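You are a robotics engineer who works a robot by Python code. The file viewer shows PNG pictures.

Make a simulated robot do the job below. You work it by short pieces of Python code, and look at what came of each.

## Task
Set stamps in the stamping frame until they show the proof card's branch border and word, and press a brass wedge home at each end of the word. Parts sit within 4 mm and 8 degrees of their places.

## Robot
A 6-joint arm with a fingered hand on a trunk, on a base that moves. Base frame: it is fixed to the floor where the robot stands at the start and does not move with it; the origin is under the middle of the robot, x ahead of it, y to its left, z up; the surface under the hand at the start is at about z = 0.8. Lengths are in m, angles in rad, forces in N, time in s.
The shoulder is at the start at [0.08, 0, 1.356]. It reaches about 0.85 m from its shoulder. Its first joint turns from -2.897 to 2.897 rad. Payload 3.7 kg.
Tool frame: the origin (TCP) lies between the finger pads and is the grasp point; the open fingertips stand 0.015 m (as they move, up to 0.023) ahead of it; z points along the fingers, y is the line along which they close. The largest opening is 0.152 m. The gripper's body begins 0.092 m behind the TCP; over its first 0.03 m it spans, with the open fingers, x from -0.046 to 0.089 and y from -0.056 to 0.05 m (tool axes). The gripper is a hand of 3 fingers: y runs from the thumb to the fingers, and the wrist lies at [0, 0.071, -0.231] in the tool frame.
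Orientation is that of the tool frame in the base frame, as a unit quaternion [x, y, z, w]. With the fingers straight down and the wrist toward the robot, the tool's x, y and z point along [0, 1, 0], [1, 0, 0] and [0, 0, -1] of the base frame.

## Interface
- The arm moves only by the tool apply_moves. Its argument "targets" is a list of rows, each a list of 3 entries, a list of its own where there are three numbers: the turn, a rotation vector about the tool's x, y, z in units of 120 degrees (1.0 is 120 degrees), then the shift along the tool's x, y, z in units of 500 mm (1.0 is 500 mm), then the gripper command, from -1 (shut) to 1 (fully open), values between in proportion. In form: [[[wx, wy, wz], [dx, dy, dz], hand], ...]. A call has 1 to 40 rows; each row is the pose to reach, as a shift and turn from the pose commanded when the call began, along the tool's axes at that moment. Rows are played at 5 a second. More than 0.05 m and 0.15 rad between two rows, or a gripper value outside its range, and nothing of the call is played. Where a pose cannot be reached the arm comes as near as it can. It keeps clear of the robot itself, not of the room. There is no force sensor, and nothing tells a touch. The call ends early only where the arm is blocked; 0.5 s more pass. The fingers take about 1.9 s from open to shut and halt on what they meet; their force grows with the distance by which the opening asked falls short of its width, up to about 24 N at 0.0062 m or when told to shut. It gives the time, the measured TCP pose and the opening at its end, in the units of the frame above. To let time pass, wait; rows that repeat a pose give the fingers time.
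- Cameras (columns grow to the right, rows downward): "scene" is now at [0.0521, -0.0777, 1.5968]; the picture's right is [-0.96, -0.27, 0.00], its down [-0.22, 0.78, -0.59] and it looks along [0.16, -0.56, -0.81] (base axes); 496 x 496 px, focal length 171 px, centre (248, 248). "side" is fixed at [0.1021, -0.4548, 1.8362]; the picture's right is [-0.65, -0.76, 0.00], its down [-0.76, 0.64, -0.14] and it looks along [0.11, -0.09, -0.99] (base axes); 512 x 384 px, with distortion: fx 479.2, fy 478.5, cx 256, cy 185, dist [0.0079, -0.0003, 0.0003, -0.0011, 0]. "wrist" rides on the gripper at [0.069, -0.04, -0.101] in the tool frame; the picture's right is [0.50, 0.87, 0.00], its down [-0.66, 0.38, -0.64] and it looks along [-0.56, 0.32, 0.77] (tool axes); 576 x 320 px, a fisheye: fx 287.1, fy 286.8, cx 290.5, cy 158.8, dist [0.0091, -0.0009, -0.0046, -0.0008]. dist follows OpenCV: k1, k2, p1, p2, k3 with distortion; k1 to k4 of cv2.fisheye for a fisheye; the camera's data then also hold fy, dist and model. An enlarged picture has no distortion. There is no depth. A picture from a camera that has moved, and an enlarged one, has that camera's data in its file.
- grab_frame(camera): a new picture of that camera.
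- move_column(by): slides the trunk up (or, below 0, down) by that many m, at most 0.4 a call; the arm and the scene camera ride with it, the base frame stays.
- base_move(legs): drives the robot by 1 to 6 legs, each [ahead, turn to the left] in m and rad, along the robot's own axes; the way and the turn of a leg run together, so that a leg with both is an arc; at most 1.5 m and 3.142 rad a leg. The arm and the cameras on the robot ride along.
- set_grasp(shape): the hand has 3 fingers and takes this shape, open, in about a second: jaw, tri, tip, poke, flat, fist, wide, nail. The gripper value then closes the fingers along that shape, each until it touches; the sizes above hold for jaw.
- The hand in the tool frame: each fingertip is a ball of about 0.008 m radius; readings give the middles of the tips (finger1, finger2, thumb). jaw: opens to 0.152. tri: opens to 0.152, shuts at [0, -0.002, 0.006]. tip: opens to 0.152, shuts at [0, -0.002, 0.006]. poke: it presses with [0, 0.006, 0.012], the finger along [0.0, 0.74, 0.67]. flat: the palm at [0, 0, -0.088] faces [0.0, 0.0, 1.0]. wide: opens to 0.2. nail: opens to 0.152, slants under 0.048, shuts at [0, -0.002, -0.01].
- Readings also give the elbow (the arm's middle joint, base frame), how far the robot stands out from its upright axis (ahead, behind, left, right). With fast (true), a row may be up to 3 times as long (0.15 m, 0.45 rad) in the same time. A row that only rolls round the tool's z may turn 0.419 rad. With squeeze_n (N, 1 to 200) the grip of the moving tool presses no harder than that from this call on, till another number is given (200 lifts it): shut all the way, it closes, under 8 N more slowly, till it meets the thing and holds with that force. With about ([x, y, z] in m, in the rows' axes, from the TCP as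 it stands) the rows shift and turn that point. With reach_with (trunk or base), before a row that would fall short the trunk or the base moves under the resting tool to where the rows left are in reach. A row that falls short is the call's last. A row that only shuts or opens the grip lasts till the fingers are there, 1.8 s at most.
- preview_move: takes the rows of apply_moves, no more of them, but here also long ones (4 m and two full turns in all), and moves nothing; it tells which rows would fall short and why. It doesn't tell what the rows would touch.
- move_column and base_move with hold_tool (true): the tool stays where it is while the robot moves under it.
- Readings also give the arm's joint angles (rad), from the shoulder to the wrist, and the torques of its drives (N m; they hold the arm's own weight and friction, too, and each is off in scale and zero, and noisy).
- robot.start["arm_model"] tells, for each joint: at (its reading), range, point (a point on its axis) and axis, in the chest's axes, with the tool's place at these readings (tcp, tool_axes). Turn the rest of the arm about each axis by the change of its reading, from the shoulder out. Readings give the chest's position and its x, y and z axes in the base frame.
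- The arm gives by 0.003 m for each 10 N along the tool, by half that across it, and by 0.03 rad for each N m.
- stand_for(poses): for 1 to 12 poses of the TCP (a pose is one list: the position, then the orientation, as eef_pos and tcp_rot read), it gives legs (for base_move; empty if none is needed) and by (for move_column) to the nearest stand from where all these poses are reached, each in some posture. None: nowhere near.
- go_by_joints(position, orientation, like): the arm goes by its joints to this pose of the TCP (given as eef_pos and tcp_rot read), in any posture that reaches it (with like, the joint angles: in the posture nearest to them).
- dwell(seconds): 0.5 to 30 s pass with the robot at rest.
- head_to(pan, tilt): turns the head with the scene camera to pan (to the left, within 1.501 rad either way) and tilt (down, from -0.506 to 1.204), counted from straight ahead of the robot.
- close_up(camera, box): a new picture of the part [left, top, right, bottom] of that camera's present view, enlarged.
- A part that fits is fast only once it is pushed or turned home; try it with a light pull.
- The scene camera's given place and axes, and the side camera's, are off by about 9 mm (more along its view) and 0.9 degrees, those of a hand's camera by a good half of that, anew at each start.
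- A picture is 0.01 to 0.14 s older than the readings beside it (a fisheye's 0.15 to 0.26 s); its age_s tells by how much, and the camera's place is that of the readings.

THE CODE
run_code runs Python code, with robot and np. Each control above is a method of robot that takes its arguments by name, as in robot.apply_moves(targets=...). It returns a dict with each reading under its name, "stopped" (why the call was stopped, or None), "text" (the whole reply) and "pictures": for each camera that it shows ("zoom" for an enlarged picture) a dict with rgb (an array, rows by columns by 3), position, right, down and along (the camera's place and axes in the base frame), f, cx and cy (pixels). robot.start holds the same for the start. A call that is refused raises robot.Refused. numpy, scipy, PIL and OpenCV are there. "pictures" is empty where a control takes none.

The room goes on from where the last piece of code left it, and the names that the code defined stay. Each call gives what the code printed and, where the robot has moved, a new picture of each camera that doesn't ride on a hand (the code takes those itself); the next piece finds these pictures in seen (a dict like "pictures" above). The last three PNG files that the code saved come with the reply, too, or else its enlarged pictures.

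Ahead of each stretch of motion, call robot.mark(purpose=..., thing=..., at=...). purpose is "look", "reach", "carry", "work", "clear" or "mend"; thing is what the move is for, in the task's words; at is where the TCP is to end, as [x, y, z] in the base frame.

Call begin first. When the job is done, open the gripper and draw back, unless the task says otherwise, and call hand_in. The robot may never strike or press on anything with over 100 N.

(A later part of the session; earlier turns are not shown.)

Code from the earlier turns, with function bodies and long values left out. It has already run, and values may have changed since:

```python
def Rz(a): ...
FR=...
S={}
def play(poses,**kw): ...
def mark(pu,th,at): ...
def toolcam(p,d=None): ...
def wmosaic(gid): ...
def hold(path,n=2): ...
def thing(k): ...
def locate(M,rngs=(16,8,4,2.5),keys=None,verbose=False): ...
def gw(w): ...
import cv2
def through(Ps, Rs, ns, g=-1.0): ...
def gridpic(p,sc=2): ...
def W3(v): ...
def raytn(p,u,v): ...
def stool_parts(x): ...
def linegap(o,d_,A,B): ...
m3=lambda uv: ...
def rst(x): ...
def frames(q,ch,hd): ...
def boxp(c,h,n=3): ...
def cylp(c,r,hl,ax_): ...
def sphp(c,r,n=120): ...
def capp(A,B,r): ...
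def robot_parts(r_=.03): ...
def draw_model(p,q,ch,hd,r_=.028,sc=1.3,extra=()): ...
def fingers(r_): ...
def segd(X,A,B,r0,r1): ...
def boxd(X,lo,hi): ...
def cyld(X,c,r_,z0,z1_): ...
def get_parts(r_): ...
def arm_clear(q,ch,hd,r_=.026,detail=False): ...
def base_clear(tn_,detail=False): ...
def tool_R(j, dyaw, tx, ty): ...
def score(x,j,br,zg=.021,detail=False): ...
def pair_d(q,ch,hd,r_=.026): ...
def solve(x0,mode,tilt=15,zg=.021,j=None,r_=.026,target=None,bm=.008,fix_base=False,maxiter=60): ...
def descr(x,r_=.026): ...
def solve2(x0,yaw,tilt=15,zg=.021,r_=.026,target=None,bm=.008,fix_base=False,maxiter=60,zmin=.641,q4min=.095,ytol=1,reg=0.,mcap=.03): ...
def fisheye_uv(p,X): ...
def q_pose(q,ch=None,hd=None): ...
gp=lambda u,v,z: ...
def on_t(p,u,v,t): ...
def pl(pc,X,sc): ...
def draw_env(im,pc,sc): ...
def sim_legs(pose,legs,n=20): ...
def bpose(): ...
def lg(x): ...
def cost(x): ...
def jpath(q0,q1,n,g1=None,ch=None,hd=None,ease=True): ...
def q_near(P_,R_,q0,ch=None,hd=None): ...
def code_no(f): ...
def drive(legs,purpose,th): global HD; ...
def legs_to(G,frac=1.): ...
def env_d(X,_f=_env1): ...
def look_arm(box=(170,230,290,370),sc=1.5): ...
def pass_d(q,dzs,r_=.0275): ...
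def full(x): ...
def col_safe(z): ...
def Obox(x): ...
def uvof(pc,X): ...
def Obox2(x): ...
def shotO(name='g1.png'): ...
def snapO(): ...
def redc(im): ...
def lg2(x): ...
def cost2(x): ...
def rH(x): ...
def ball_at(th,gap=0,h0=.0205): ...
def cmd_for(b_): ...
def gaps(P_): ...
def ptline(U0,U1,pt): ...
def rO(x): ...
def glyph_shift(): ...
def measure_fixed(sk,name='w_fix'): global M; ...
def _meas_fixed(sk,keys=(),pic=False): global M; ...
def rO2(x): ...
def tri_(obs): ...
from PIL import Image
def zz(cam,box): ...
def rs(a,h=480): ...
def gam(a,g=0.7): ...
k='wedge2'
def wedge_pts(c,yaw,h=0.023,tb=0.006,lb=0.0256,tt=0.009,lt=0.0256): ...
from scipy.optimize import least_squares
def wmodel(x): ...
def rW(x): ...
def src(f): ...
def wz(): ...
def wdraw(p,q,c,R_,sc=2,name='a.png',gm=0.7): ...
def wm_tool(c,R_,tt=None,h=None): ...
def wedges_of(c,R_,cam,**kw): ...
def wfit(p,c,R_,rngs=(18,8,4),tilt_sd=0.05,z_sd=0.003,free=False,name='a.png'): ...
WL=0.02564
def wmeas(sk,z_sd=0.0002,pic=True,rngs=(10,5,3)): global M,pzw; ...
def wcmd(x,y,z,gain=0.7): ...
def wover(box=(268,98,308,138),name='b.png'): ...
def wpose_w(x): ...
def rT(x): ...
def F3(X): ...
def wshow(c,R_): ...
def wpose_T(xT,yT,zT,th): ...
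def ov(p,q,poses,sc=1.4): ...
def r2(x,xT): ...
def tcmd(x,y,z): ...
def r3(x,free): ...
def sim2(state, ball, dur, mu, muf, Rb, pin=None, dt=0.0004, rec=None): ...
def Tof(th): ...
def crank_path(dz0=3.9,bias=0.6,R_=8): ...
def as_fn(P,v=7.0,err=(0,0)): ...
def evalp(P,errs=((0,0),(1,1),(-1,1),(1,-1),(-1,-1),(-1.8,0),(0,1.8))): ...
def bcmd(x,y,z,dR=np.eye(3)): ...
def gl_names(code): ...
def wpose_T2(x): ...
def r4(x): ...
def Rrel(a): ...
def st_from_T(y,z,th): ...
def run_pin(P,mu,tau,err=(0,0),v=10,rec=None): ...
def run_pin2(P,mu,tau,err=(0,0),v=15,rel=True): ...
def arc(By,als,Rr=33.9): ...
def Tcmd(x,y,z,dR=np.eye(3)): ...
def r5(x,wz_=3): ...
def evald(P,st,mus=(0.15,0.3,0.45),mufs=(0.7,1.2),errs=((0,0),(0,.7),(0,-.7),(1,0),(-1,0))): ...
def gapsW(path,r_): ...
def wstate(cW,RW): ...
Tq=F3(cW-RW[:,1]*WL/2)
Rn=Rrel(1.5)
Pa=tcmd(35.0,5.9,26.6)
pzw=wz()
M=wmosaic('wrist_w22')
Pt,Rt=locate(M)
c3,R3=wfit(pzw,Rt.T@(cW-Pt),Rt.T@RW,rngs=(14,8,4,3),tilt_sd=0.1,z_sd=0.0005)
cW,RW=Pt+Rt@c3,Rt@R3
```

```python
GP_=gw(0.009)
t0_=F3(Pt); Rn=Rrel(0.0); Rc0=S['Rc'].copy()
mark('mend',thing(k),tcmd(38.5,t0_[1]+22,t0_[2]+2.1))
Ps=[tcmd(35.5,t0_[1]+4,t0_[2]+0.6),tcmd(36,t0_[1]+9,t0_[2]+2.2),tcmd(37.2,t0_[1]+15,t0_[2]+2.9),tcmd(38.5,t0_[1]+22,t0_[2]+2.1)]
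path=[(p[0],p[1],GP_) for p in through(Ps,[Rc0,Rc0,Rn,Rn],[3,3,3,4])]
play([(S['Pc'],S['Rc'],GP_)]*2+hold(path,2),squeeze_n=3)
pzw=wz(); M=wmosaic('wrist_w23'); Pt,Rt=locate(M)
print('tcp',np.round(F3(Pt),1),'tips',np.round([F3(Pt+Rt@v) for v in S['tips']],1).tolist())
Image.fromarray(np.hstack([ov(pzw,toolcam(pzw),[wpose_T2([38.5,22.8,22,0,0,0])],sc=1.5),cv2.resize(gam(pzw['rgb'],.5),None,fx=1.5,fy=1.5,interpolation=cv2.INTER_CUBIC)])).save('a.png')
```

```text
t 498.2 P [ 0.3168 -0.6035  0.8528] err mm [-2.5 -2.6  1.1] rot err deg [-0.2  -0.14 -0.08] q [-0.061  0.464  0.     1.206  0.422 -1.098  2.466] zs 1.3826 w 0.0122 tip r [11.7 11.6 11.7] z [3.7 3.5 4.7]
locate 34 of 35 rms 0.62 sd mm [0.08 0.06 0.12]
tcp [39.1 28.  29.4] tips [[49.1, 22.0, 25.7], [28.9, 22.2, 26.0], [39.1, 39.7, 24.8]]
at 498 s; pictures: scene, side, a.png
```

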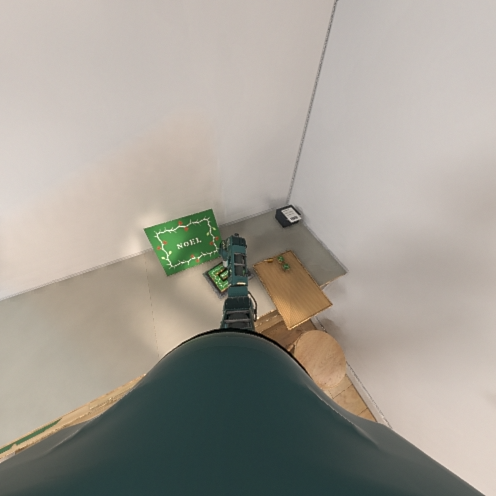

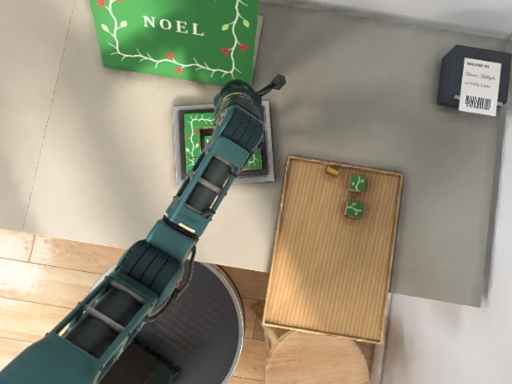

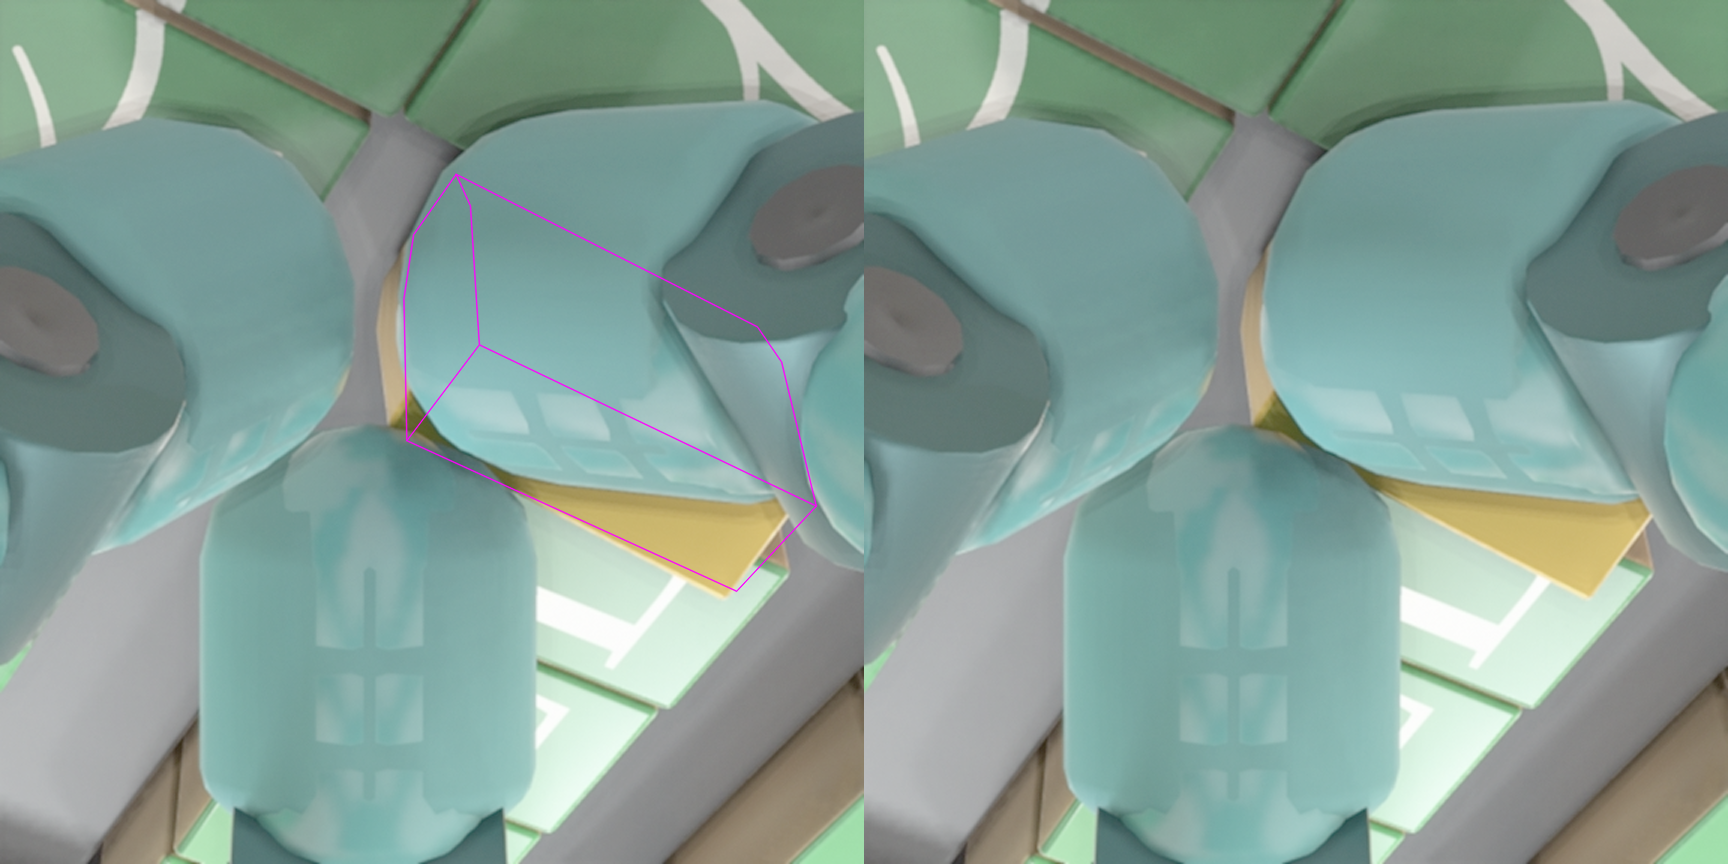

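```python
qw=toolcam(pzw)
def r6(x):
    c,R_=wpose_T2(x); T3=wm_tool(c,R_)
    t,kn,b=[uvof(qw,a)*1.5 for a in T3]
    return np.r_[t[2]-(727,599),ptline(t[2],t[3],np.array([787,517.])),ptline(t[1],t[2],np.array([512,488.])),ptline(t[1],kn[1],np.array([388,420.])),ptline(t[1],kn[1],np.array([378,335.])),ptline(t[0],t[1],np.array([400,412.]))*.3,(x[2]-22)*4,x[4]*.6,x[5]*.3]
s=least_squares(r6,[38.5,23.5,22,0,0,0]); print(np.round(s.x,2),np.round(s.fun,1)); WX=s.x.copy(); wshow(*wpose_T2(WX))
Image.fromarray(ov(pzw,qw,[wpose_T2(WX)],sc=1.6)).save('a.png')
```

```text
[ 39.44  24.63  22.24  -3.51 -10.39  -0.76] [-1.1 -1.7 -0.6 -1.4  0.  -1.4 -0.3  1.  -6.2 -0.2]
top [[43.7, 24.6, 21.5], [35.2, 24.7, 23.0], [35.1, -0.9, 24.6], [43.6, -1.0, 23.0]]
knee [[40.9, 23.6, 6.1], [32.4, 23.8, 7.7], [32.3, -1.8, 9.3], [40.8, -2.0, 7.7]]
foot [[38.3, 23.3, 0.5], [32.7, 23.4, 1.6], [32.7, -2.2, 3.1], [38.3, -2.3, 2.1]]
at 498 s; pictures: a.png
```

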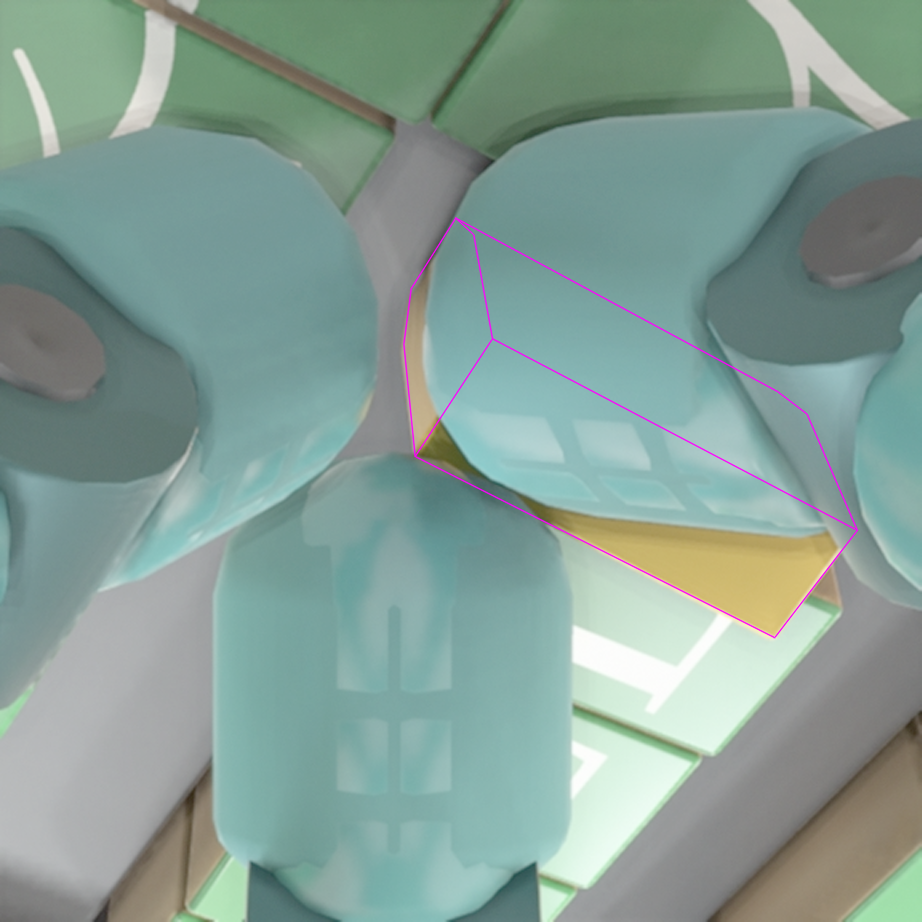

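```python
print(S['r']['joint torques'],S['q'])
def run_pin3(P,mu,tau,d=3,v=8):
    f,T_=as_fn(np.array(P,float),v=v); st=st_from_T(24.6,22.0,-3.5)
    def pin(t):
        if t>T_+0.3: return None
        return f(t),(12.9-d,10.5),tau
    a=sim2(st,None,T_+0.29,mu,1,8,pin=pin); b=sim2(a[0],None,0.7,mu,1,8)
    return a[1],b[1][:2]
for comp in (0.1,0.5,1.5):
    for mu in (0.2,0.3,0.45):
        print(comp,mu,[(tau,)+run_pin3([(21.6,22.15-comp),(29.5,22.15-comp)],mu,tau) for tau in (0.5,8,25)])
```

```text
[-0.16, 11.22, 0.27, 5.74, 0.29, 0.26, -0.01] [-0.061  0.464  0.     1.206  0.422 -1.098  2.466]
0.1 0.2 [(0.5, (0.1, 32.5, 22.0, 0.3), (0.1, 32.5)), (8, (-2.8, 32.5, 21.9, 0.3), (0.1, 31.5)), (25, (-2.8, 32.5, 21.9, 0.3), (0.1, 31.5))]
0.1 0.3 [(0.5, (0.1, 32.5, 22.0, 0.3), (0.1, 32.5)), (8, (-3.0, 32.4, 21.9, 0.3), (0.1, 31.3)), (25, (-3.0, 32.4, 21.9, 0.3), (0.1, 31.3))]
0.1 0.45 [(0.5, (0.0, 32.5, 22.0, 0.3), (0.1, 32.4)), (8, (-3.3, 32.4, 21.9, 0.3), (0.1, 31.3)), (25, (-3.3, 32.4, 21.9, 0.3), (0.1, 31.3))]
0.5 0.2 [(0.5, (-0.2, 32.4, 21.9, 1.1), (0.1, 32.3)), (8, (-3.2, 32.4, 21.8, 1.1), (0.1, 31.3)), (25, (-3.2, 32.4, 21.8, 1.1), (0.1, 31.3))]
0.5 0.3 [(0.5, (-19.2, 32.3, 20.7, 1.1), (41.4, 5.4)), (8, (-3.7, 32.3, 21.8, 1.1), (0.1, 31.1)), (25, (-3.7, 32.3, 21.8, 1.1), (0.1, 31.1))]
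0.5 0.45 [(0.5, (-20.1, 32.2, 20.6, 1.1), (44.1, 5.0)), (8, (-4.5, 32.2, 21.8, 1.1), (0.1, 30.9)), (25, (-4.5, 32.2, 21.8, 1.1), (0.1, 30.9))]
1.5 0.2 [(0.5, (-23.1, 32.3, 20.0, 3.1), (37.9, 5.7)), (8, (-4.2, 32.2, 21.6, 3.1), (0.1, 30.9)), (25, (-4.2, 32.2, 21.6, 3.1), (0.1, 30.9))]
1.5 0.3 [(0.5, (-24.2, 32.3, 19.9, 3.1), (39.5, 5.6)), (8, (-23.6, 32.1, 20.0, 3.1), (40.4, 5.5)), (25, (-5.7, 32.1, 21.5, 3.1), (0.1, 30.4))]
1.5 0.45 [(0.5, (-24.4, 32.3, 19.9, 3.1), (39.2, 5.6)), (8, (-23.8, 32.1, 20.0, 3.1), (39.6, 5.6)), (25, (-8.0, 31.9, 21.4, 3.1), (0.1, 30.1))]
at 498 s; pictures: none, as the robot has not moved
```

```python
t0_=F3(Pt)
Pa=tcmd(t0_[0]-2.6,t0_[1]+5.8,t0_[2])
mark('mend',thing(k),Pa)
play(hold([(p[0],p[1],GP_) for p in through([Pa],[S['Rc']],[5])],2))
pzw=wz(); M=wmosaic('wrist_w24'); Pt,Rt=locate(M)
print('tcp',np.round(F3(Pt),1),'tips',np.round([F3(Pt+Rt@v) for v in S['tips']],1).tolist())
Image.fromarray(np.hstack([ov(pzw,toolcam(pzw),[wpose_T2([36.8,30.3,22,-3,-3,0])],sc=1.5),cv2.resize(gam(pzw['rgb'],.5),None,fx=1.5,fy=1.5,interpolation=cv2.INTER_CUBIC)])).save('a.png')
```

```text
t 499.7 P [ 0.3239 -0.6048  0.8534] err mm [-1.6 -2.5  1.7] rot err deg [-0.2  -0.14 -0.08] q [-0.073  0.476  0.     1.183  0.415 -1.084  2.475] zs 1.3826 w 0.0124 tip r [10.3 11.6 11.7] z [4.5 3.5 4.7]
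locate 33 of 35 rms 0.53 sd mm [0.08 0.07 0.15]
tcp [35.7 33.5 29.1] tips [[44.8, 28.7, 24.5], [25.6, 27.8, 25.6], [35.8, 45.2, 24.4]]
at 500 s; pictures: scene, side, a.png
```

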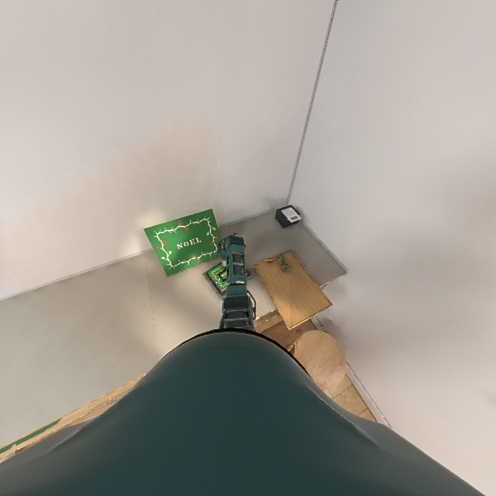

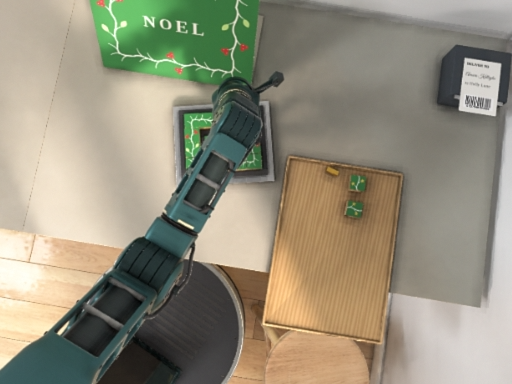

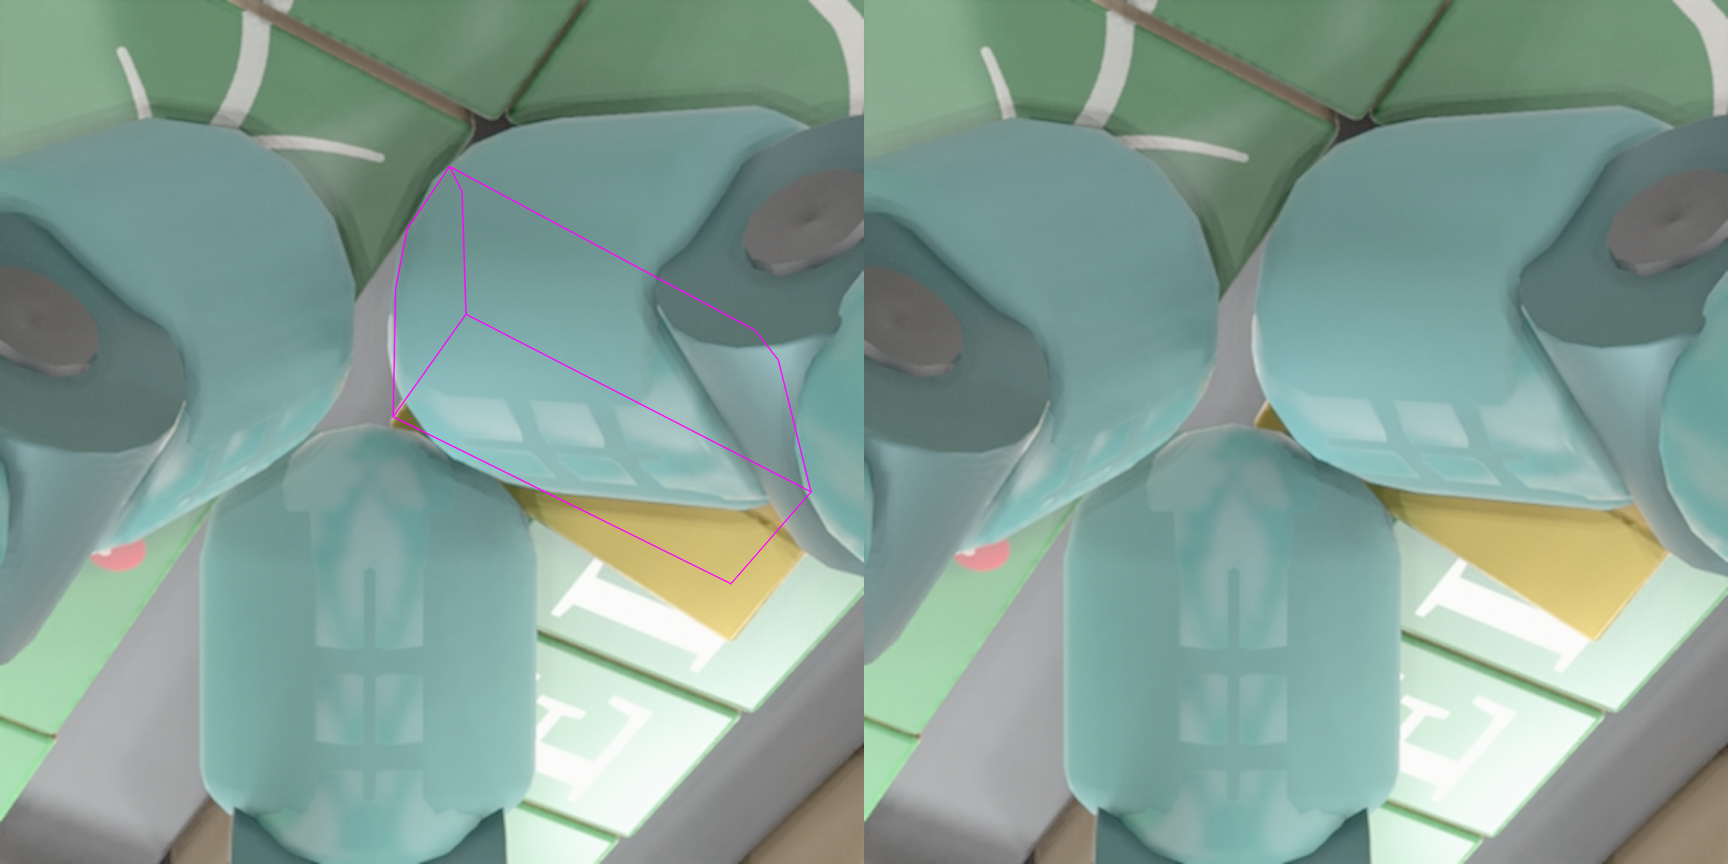

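```python
qw=toolcam(pzw)
def r6(x):
    c,R_=wpose_T2(x); T3=wm_tool(c,R_)
    t,kn,b=[uvof(qw,a)*1.5 for a in T3]
    return np.r_[t[2]-(731,642),t[3]-(807,553),ptline(t[1],t[2],np.array([509,488.])),(t[1]-(390,421))*.7,ptline(t[0],t[1],np.array([403,402.]))*.5,ptline(t[0],t[3],np.array([752,510.]))*.5,(min(F3(Pt+Rt@v)[2] for v in T3[2]))*4,x[4]*.3,x[5]*.3]
s=least_squares(r6,[36.5,30,21,-15,0,0]); print(np.round(s.x,2),np.round(s.fun,1)); WX=s.x.copy(); wshow(*wpose_T2(WX))
Image.fromarray(ov(pzw,qw,[wpose_T2(WX)],sc=1.6)).save('a.png'); print(S['r']['joint torques'])
```

```text
[ 35.43  29.7   20.27 -21.26   1.79   4.1 ] [ 0.2 -1.   0.7 -1.  -4.1  2.7 -3.3  0.1 -2.   0.3  0.5  1.2]
top [[39.7, 30.0, 20.4], [31.1, 29.4, 20.1], [32.5, 5.5, 29.5], [41.2, 6.2, 29.7]]
knee [[40.6, 24.4, 5.9], [32.0, 23.8, 5.6], [33.4, -0.1, 14.9], [42.0, 0.5, 15.2]]
foot [[39.5, 22.1, 0.2], [33.8, 21.7, 0.1], [35.2, -2.1, 9.4], [40.9, -1.7, 9.6]]
[-0.72, 11.31, 0.01, 5.32, 0.23, 0.4, 0.0]
at 500 s; pictures: a.png
```

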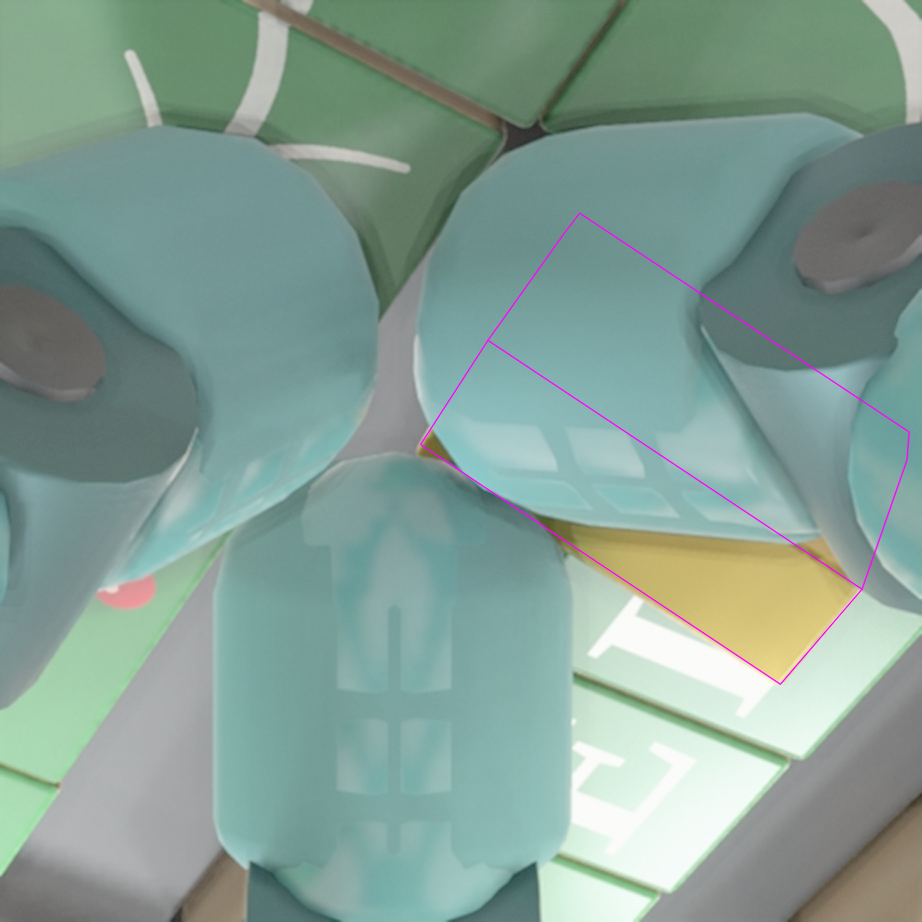

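```python
Ps=[tcmd(36.2,28.2,28.8),tcmd(36.2,27.6,24.6)]
mark('mend',thing(k),Ps[-1])
play(hold([(p[0],p[1],GP_) for p in through(Ps,[S['Rc']]*2,[4,5])],3),squeeze_n=2)
pzw=wz(); M=wmosaic('wrist_w25'); Pt,Rt=locate(M)
print('tcp',np.round(F3(Pt),1),'tips',np.round([F3(Pt+Rt@v) for v in S['tips']],1).tolist(),S['r']['joint torques'])
Image.fromarray(np.hstack([ov(pzw,toolcam(pzw),[wpose_T2([36.2,23,22,0,0,2])],sc=1.5),cv2.resize(gam(pzw['rgb'],.5),None,fx=1.5,fy=1.5,interpolation=cv2.INTER_CUBIC)])).save('a.png')
```

```text
t 502.2 P [ 0.3202 -0.5998  0.8494] err mm [-0.2 -0.7  2.2] rot err deg [-0.1  -0.09 -0.08] q [-0.066  0.459  0.     1.196  0.421 -1.084  2.466] zs 1.3826 w 0.0129 tip r [11.6 13.7 11.8] z [4.8 5.  4.8]
locate 34 of 35 rms 0.62 sd mm [0.07 0.05 0.11]
tcp [35.5 27.8 25.3] tips [[45.6, 22.1, 20.4], [23.6, 21.2, 20.3], [35.2, 39.6, 20.5]] [-0.57, 10.41, 0.59, 4.6, 0.2, 0.47, -0.04]
at 502 s; pictures: scene, side, a.png
```

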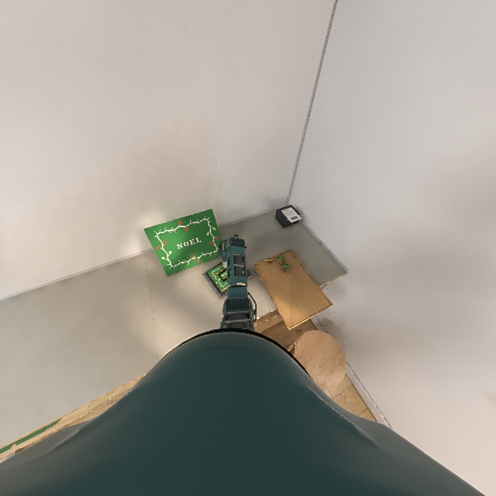

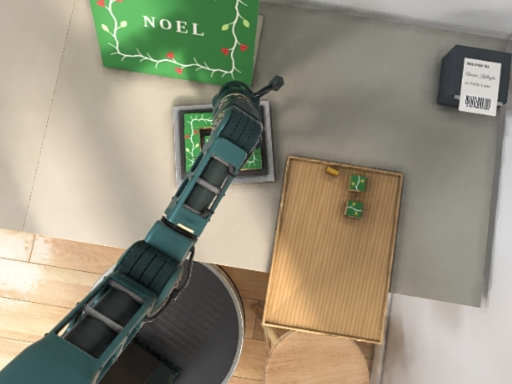

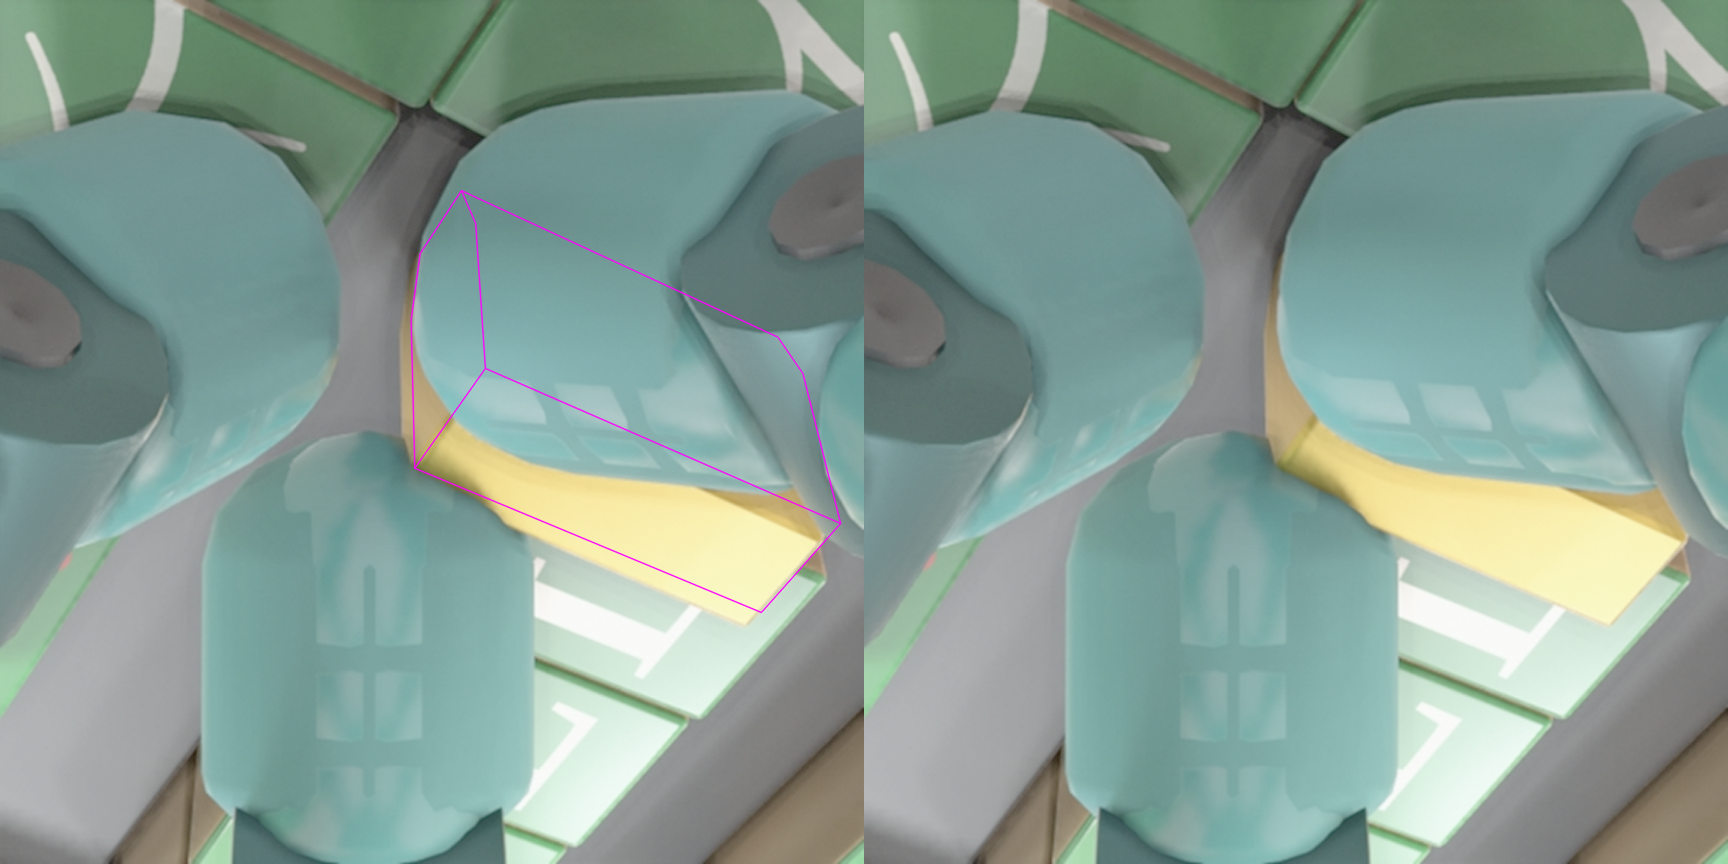

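```python
c3,R3=wfit(pzw,*wpose_T2([35.3,23.4,22,0,0,1]),rngs=(14,8,4,3),tilt_sd=0.05,z_sd=0.0003,name=None); cW,RW=Pt+Rt@c3,Rt@R3; wstate(cW,RW); wshow(c3,R3)
t0_=F3(Pt)
Ps=[tcmd(t0_[0],t0_[1]+0.8,t0_[2]+1.2),tcmd(t0_[0]+1.0,t0_[1]+6.5,t0_[2]+1.4)]
mark('mend',thing(k),Ps[-1])
play(hold([(p[0],p[1],GP_) for p in through(Ps,[S['Rc']]*2,[2,5])],2))
pzw=wz(); M=wmosaic('wrist_w26'); Pt,Rt=locate(M)
print('tcp',np.round(F3(Pt),1),'tips',np.round([F3(Pt+Rt@v) for v in S['tips']],1).tolist(),S['r']['joint torques'])
Image.fromarray(np.hstack([ov(pzw,toolcam(pzw),[(c3,R3)],sc=1.5),cv2.resize(gam(pzw['rgb'],.5),None,fx=1.5,fy=1.5,interpolation=cv2.INTER_CUBIC)])).save('a.png')
```

```text
wedge in hand mm [-0.3  17.62  3.3 ] tilt deg [-1.85  0.91] yaw 179.08 n 50 med 0.33 sd [0.18 0.16 0.28] [0.76 1.11 0.58] 
T [35.  23.  22.2] lean 1.0 roll -1.5 yaw 0.6
top [[39.3, 23.1, 22.3], [30.7, 23.0, 22.1], [31.0, -2.7, 21.6], [39.6, -2.6, 21.9]]
knee [[39.7, 23.3, 6.7], [31.1, 23.2, 6.5], [31.4, -2.4, 6.0], [40.0, -2.3, 6.3]]
foot [[38.4, 23.4, 0.7], [32.7, 23.4, 0.5], [33.0, -2.3, 0.1], [38.7, -2.2, 0.2]]
t 504.1 P [ 0.3237 -0.6066  0.8492] err mm [-1.4 -2.8  0.6] rot err deg [-0.15 -0.24 -0.08] q [-0.072  0.476  0.     1.168  0.421 -1.072  2.466] zs 1.3826 w 0.0129 tip r [13.5 13.7 11.8] z [4.7 5.  4.8]
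locate 31 of 31 rms 0.62 sd mm [0.08 0.06 0.16]
tcp [36.8 33.4 25.4] tips [[48.4, 26.6, 20.7], [24.8, 26.8, 20.5], [36.4, 45.2, 20.7]] [-0.59, 11.33, 0.6, 5.81, 0.21, 0.37, 0.03]
at 504 s; pictures: scene, side, a.png
```

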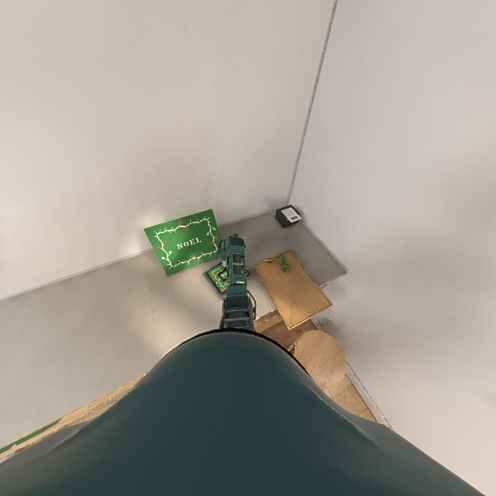

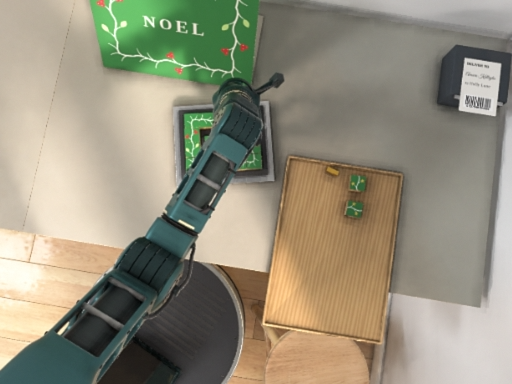

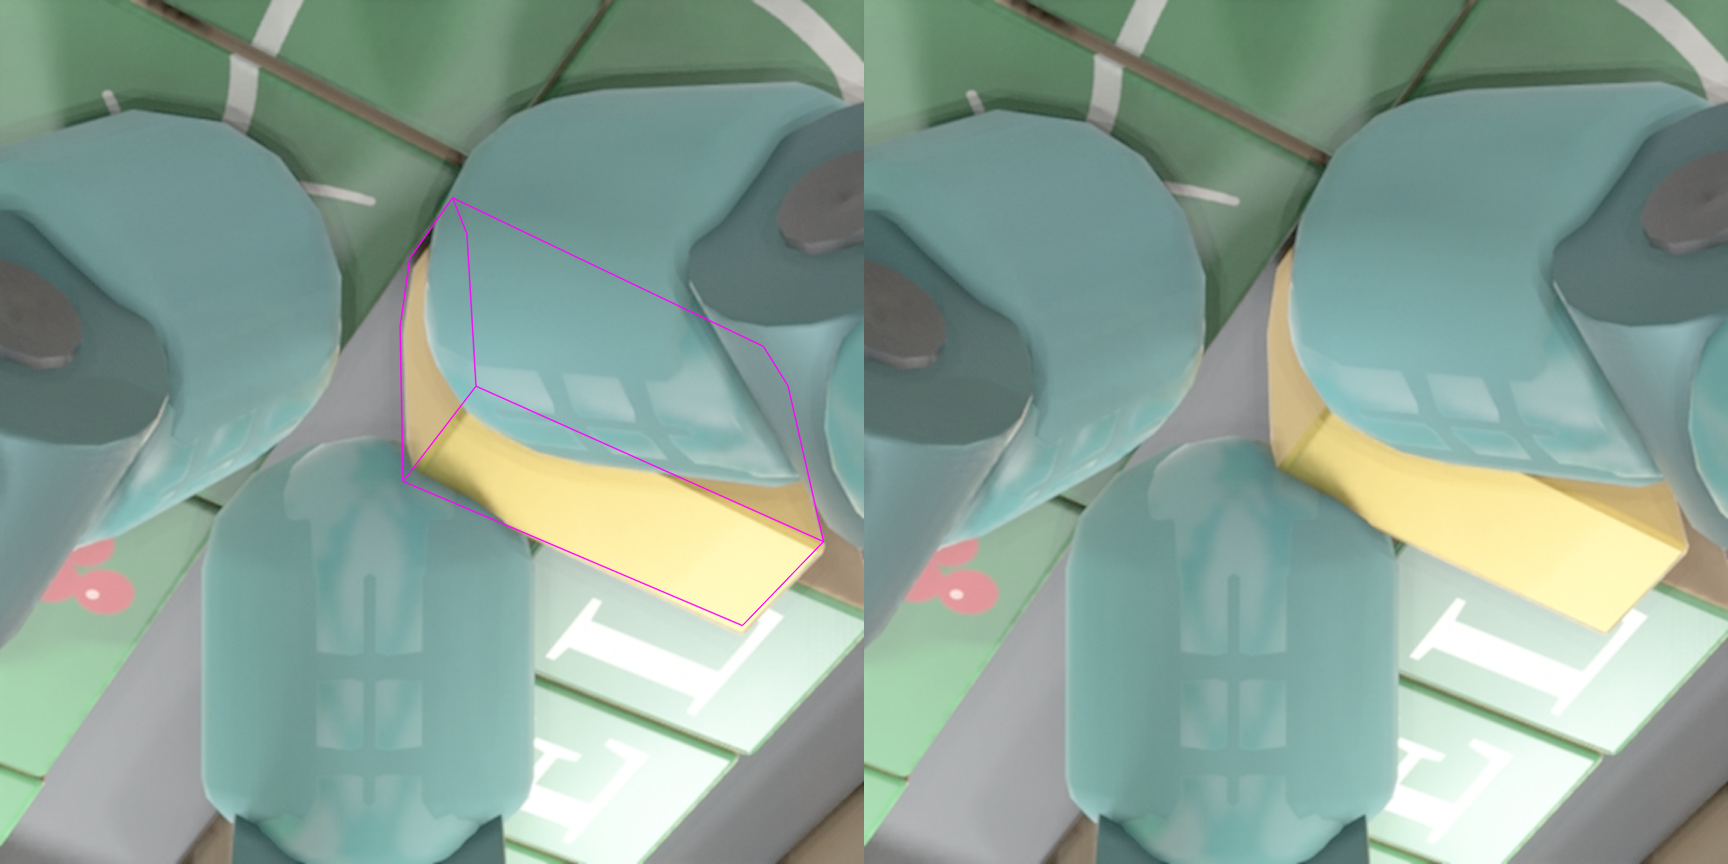

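```python
c3,R3=wfit(pzw,c3,R3,rngs=(8,4,3),tilt_sd=0.05,z_sd=0.0003); cW,RW=Pt+Rt@c3,Rt@R3; wstate(cW,RW); wshow(c3,R3)
print('CoM',np.round(F3(cW-RW[:,2]*0.0105),1))
```

```text
wedge in hand mm [-0.41 17.87  3.08] tilt deg [-2.17  1.08] yaw -179.03 n 66 med 0.48 sd [0.23 0.22 0.35] [0.54 1.06 0.47] 
T [36.5 28.4 22.6] lean 1.3 roll -1.9 yaw -1.3
top [[40.8, 28.3, 22.7], [32.2, 28.5, 22.5], [31.7, 2.8, 21.9], [40.3, 2.7, 22.2]]
knee [[41.4, 28.6, 7.2], [32.7, 28.8, 6.9], [32.2, 3.2, 6.3], [40.8, 3.0, 6.6]]
foot [[40.1, 28.8, 1.1], [34.4, 28.9, 0.9], [33.9, 3.3, 0.4], [39.6, 3.1, 0.5]]
CoM [36.6 15.8 11.8]
at 504 s; pictures: a.png
```

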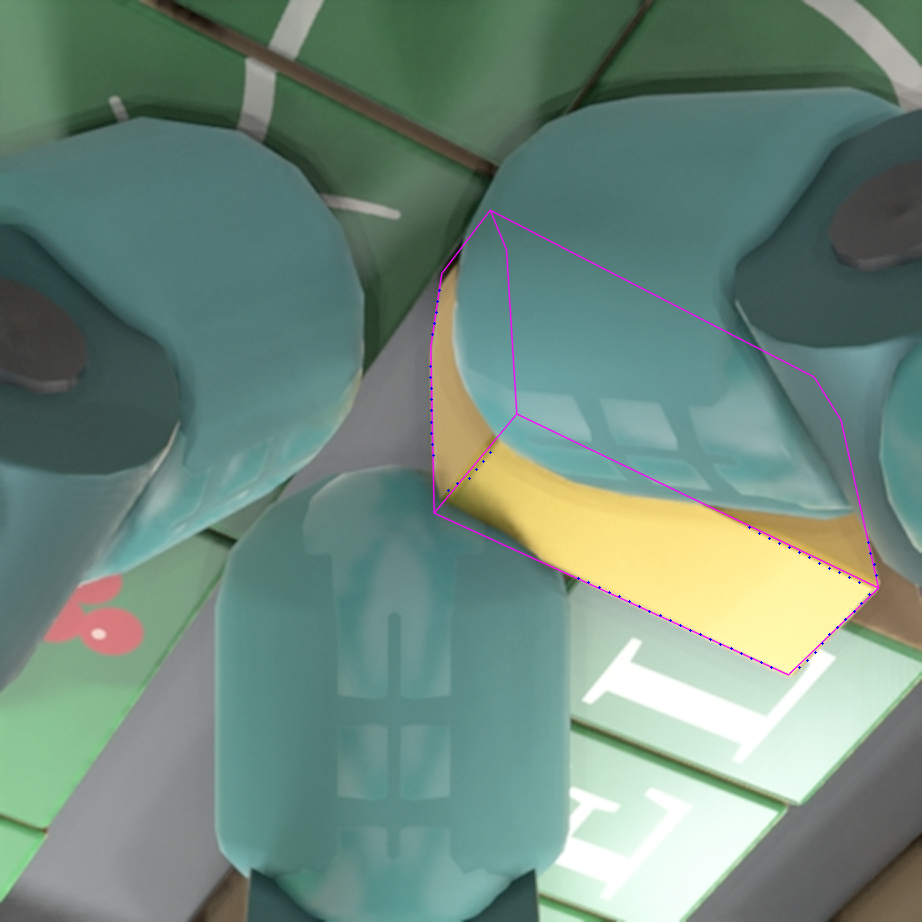

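```python
t0_=F3(Pt)
Pa=tcmd(t0_[0],t0_[1]+1.6,t0_[2]+0.1); Pb=tcmd(t0_[0],t0_[1]+1.6,t0_[2]+0.9)
mark('mend',thing(k),Pb)
play([(p[0],p[1],GP_) for p in through([Pa],[S['Rc']],[2])]+[(Pa,S['Rc'],GP_)]+[(Pb,S['Rc'],gw(0.019))]*3)
pzw=wz(); M=wmosaic('wrist_w27'); Pt,Rt=locate(M)
print('tcp',np.round(F3(Pt),1),'tips',np.round([F3(Pt+Rt@v) for v in S['tips']],1).tolist(),S['r']['joint torques'])
c3,R3=wfit(pzw,*wpose_T2([36.6,30,22.1,0,0,-1]),rngs=(20,10,4,3),tilt_sd=0.02,z_sd=0.0003); cW,RW=Pt+Rt@c3,Rt@R3; wstate(cW,RW); wshow(c3,R3)
```

```text
t 505.8 P [ 0.3249 -0.6059  0.8503] err mm [-1.4 -1.1  0.8] rot err deg [-0.15 -0.24 -0.08] q [-0.073  0.483  0.     1.159  0.419 -1.068  2.468] zs 1.3826 w 0.0176 tip r [17.7 17.3 18. ] z [6.  6.7 5.5]
locate 30 of 31 rms 0.58 sd mm [0.09 0.07 0.17]
tcp [36.9 36.1 26.4] tips [[51.9, 26.7, 20.3], [22.0, 27.2, 19.7], [37.1, 54.1, 20.9]] [-0.33, 11.53, 0.69, 5.2, 0.24, 0.39, 0.01]
wedge in hand mm [-1.03 17.52  4.15] tilt deg [-3.28  1.53] yaw -175.84 n 100 med 0.41 sd [0.18 0.15 0.27] [0.42 0.62 0.36] 
T [36.7 31.4 22.6] lean 1.9 roll -2.9 yaw -4.5
top [[41.0, 31.0, 22.8], [32.4, 31.7, 22.4], [30.5, 6.2, 21.5], [39.1, 5.5, 22.0]]
knee [[41.8, 31.5, 7.3], [33.3, 32.2, 6.8], [31.3, 6.6, 6.0], [39.9, 6.0, 6.4]]
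foot [[40.7, 31.8, 1.2], [35.0, 32.2, 0.9], [33.1, 6.7, 0.1], [38.8, 6.2, 0.3]]
at 506 s; pictures: scene, side, a.png
```

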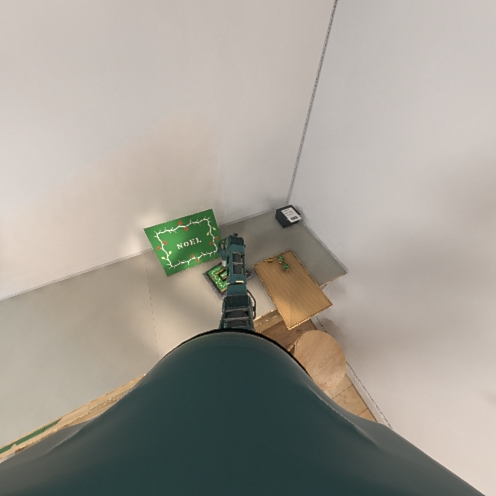

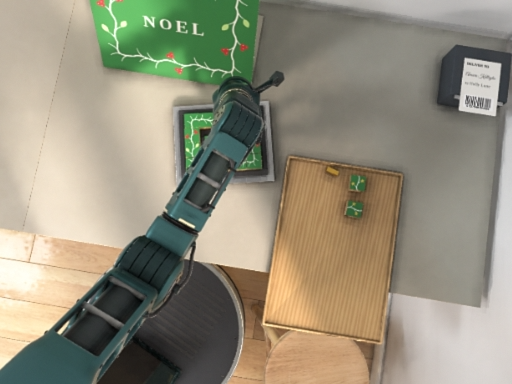

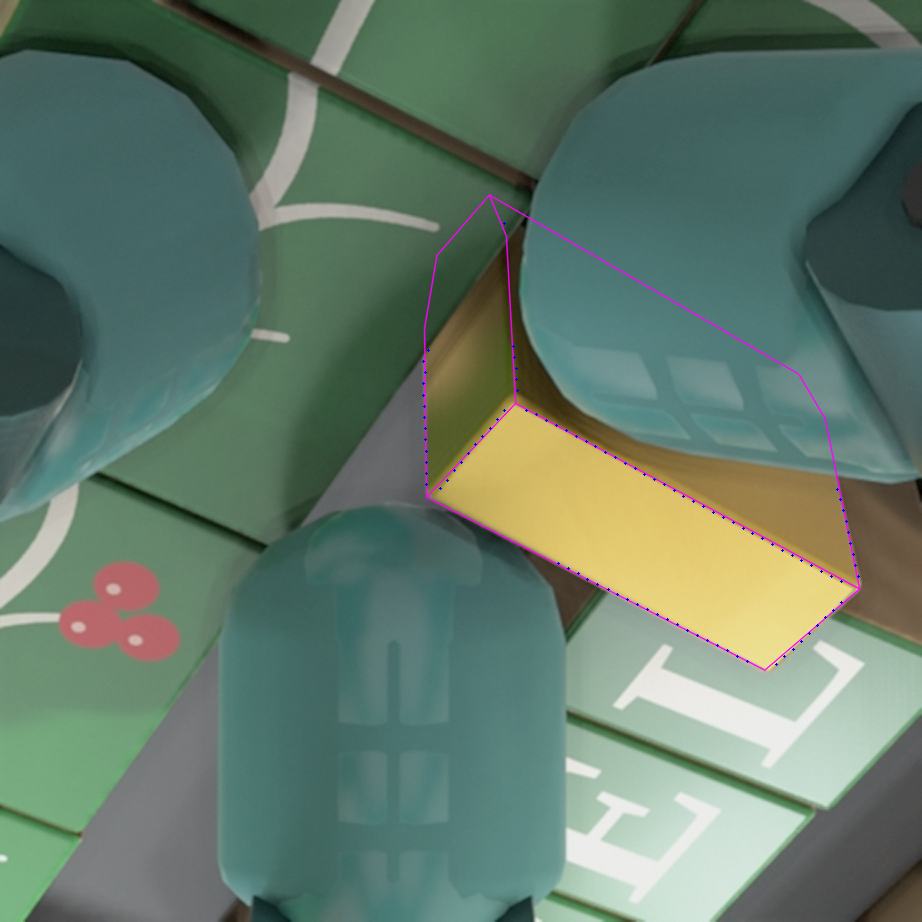

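```python
Rn=Rrel(-4.0)
Pa=tcmd(36.2,25.0,26.6)
mark('mend',thing(k),Pa)
play(hold([(p[0],p[1],gw(0.021)) for p in through([Pa],[Rn],[6])],3))
pzw=wz(); M=wmosaic('wrist_w28'); Pt,Rt=locate(M)
print('tcp',np.round(F3(Pt),1),'tips',np.round([F3(Pt+Rt@v) for v in S['tips']],1).tolist(),S['r']['joint torques'])
c3,R3=wfit(pzw,Rt.T@(cW-Pt),Rt.T@Rz(FR['yaw']+np.pi-np.radians(4.5)),rngs=(20,10,4,3),tilt_sd=0.02,z_sd=0.001); cW,RW=Pt+Rt@c3,Rt@R3; wstate(cW,RW); wshow(c3,R3)
```

```text
t 507.7 P [ 0.3175 -0.6     0.8486] err mm [-0.3 -2.4 -1.1] rot err deg [-0.12 -0.16 -0.22] q [-0.077  0.442  0.     1.23   0.367 -1.07   2.552] zs 1.3826 w 0.02 tip r [18.8 17.9 19.5] z [5.9 7.3 5.9]
locate 40 of 40 rms 0.62 sd mm [0.07 0.05 0.1 ]
tcp [35.7 25.8 26.2] tips [[51.3, 15.3, 20.3], [19.6, 18.0, 18.9], [37.4, 45.3, 20.3]] [-0.53, 12.11, 0.64, 5.11, 0.18, 0.39, -0.03]
wedge in hand mm [-0.9   8.28  6.41] tilt deg [-0.84 -0.53] yaw 178.76 n 145 med 0.32 sd [0.14 0.11 0.2 ] [0.25 0.15 0.23] 
T [34.9 30.4 19.7] lean -0.6 roll -0.9 yaw -2.9
top [[39.2, 30.2, 19.7], [30.6, 30.7, 19.6], [29.3, 5.1, 19.9], [37.9, 4.6, 20.0]]
knee [[39.4, 30.0, 4.1], [30.8, 30.5, 4.0], [29.5, 4.9, 4.3], [38.1, 4.4, 4.4]]
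foot [[38.1, 30.0, -1.9], [32.4, 30.3, -2.0], [31.1, 4.7, -1.7], [36.8, 4.4, -1.6]]
at 508 s; pictures: scene, side, a.png
```

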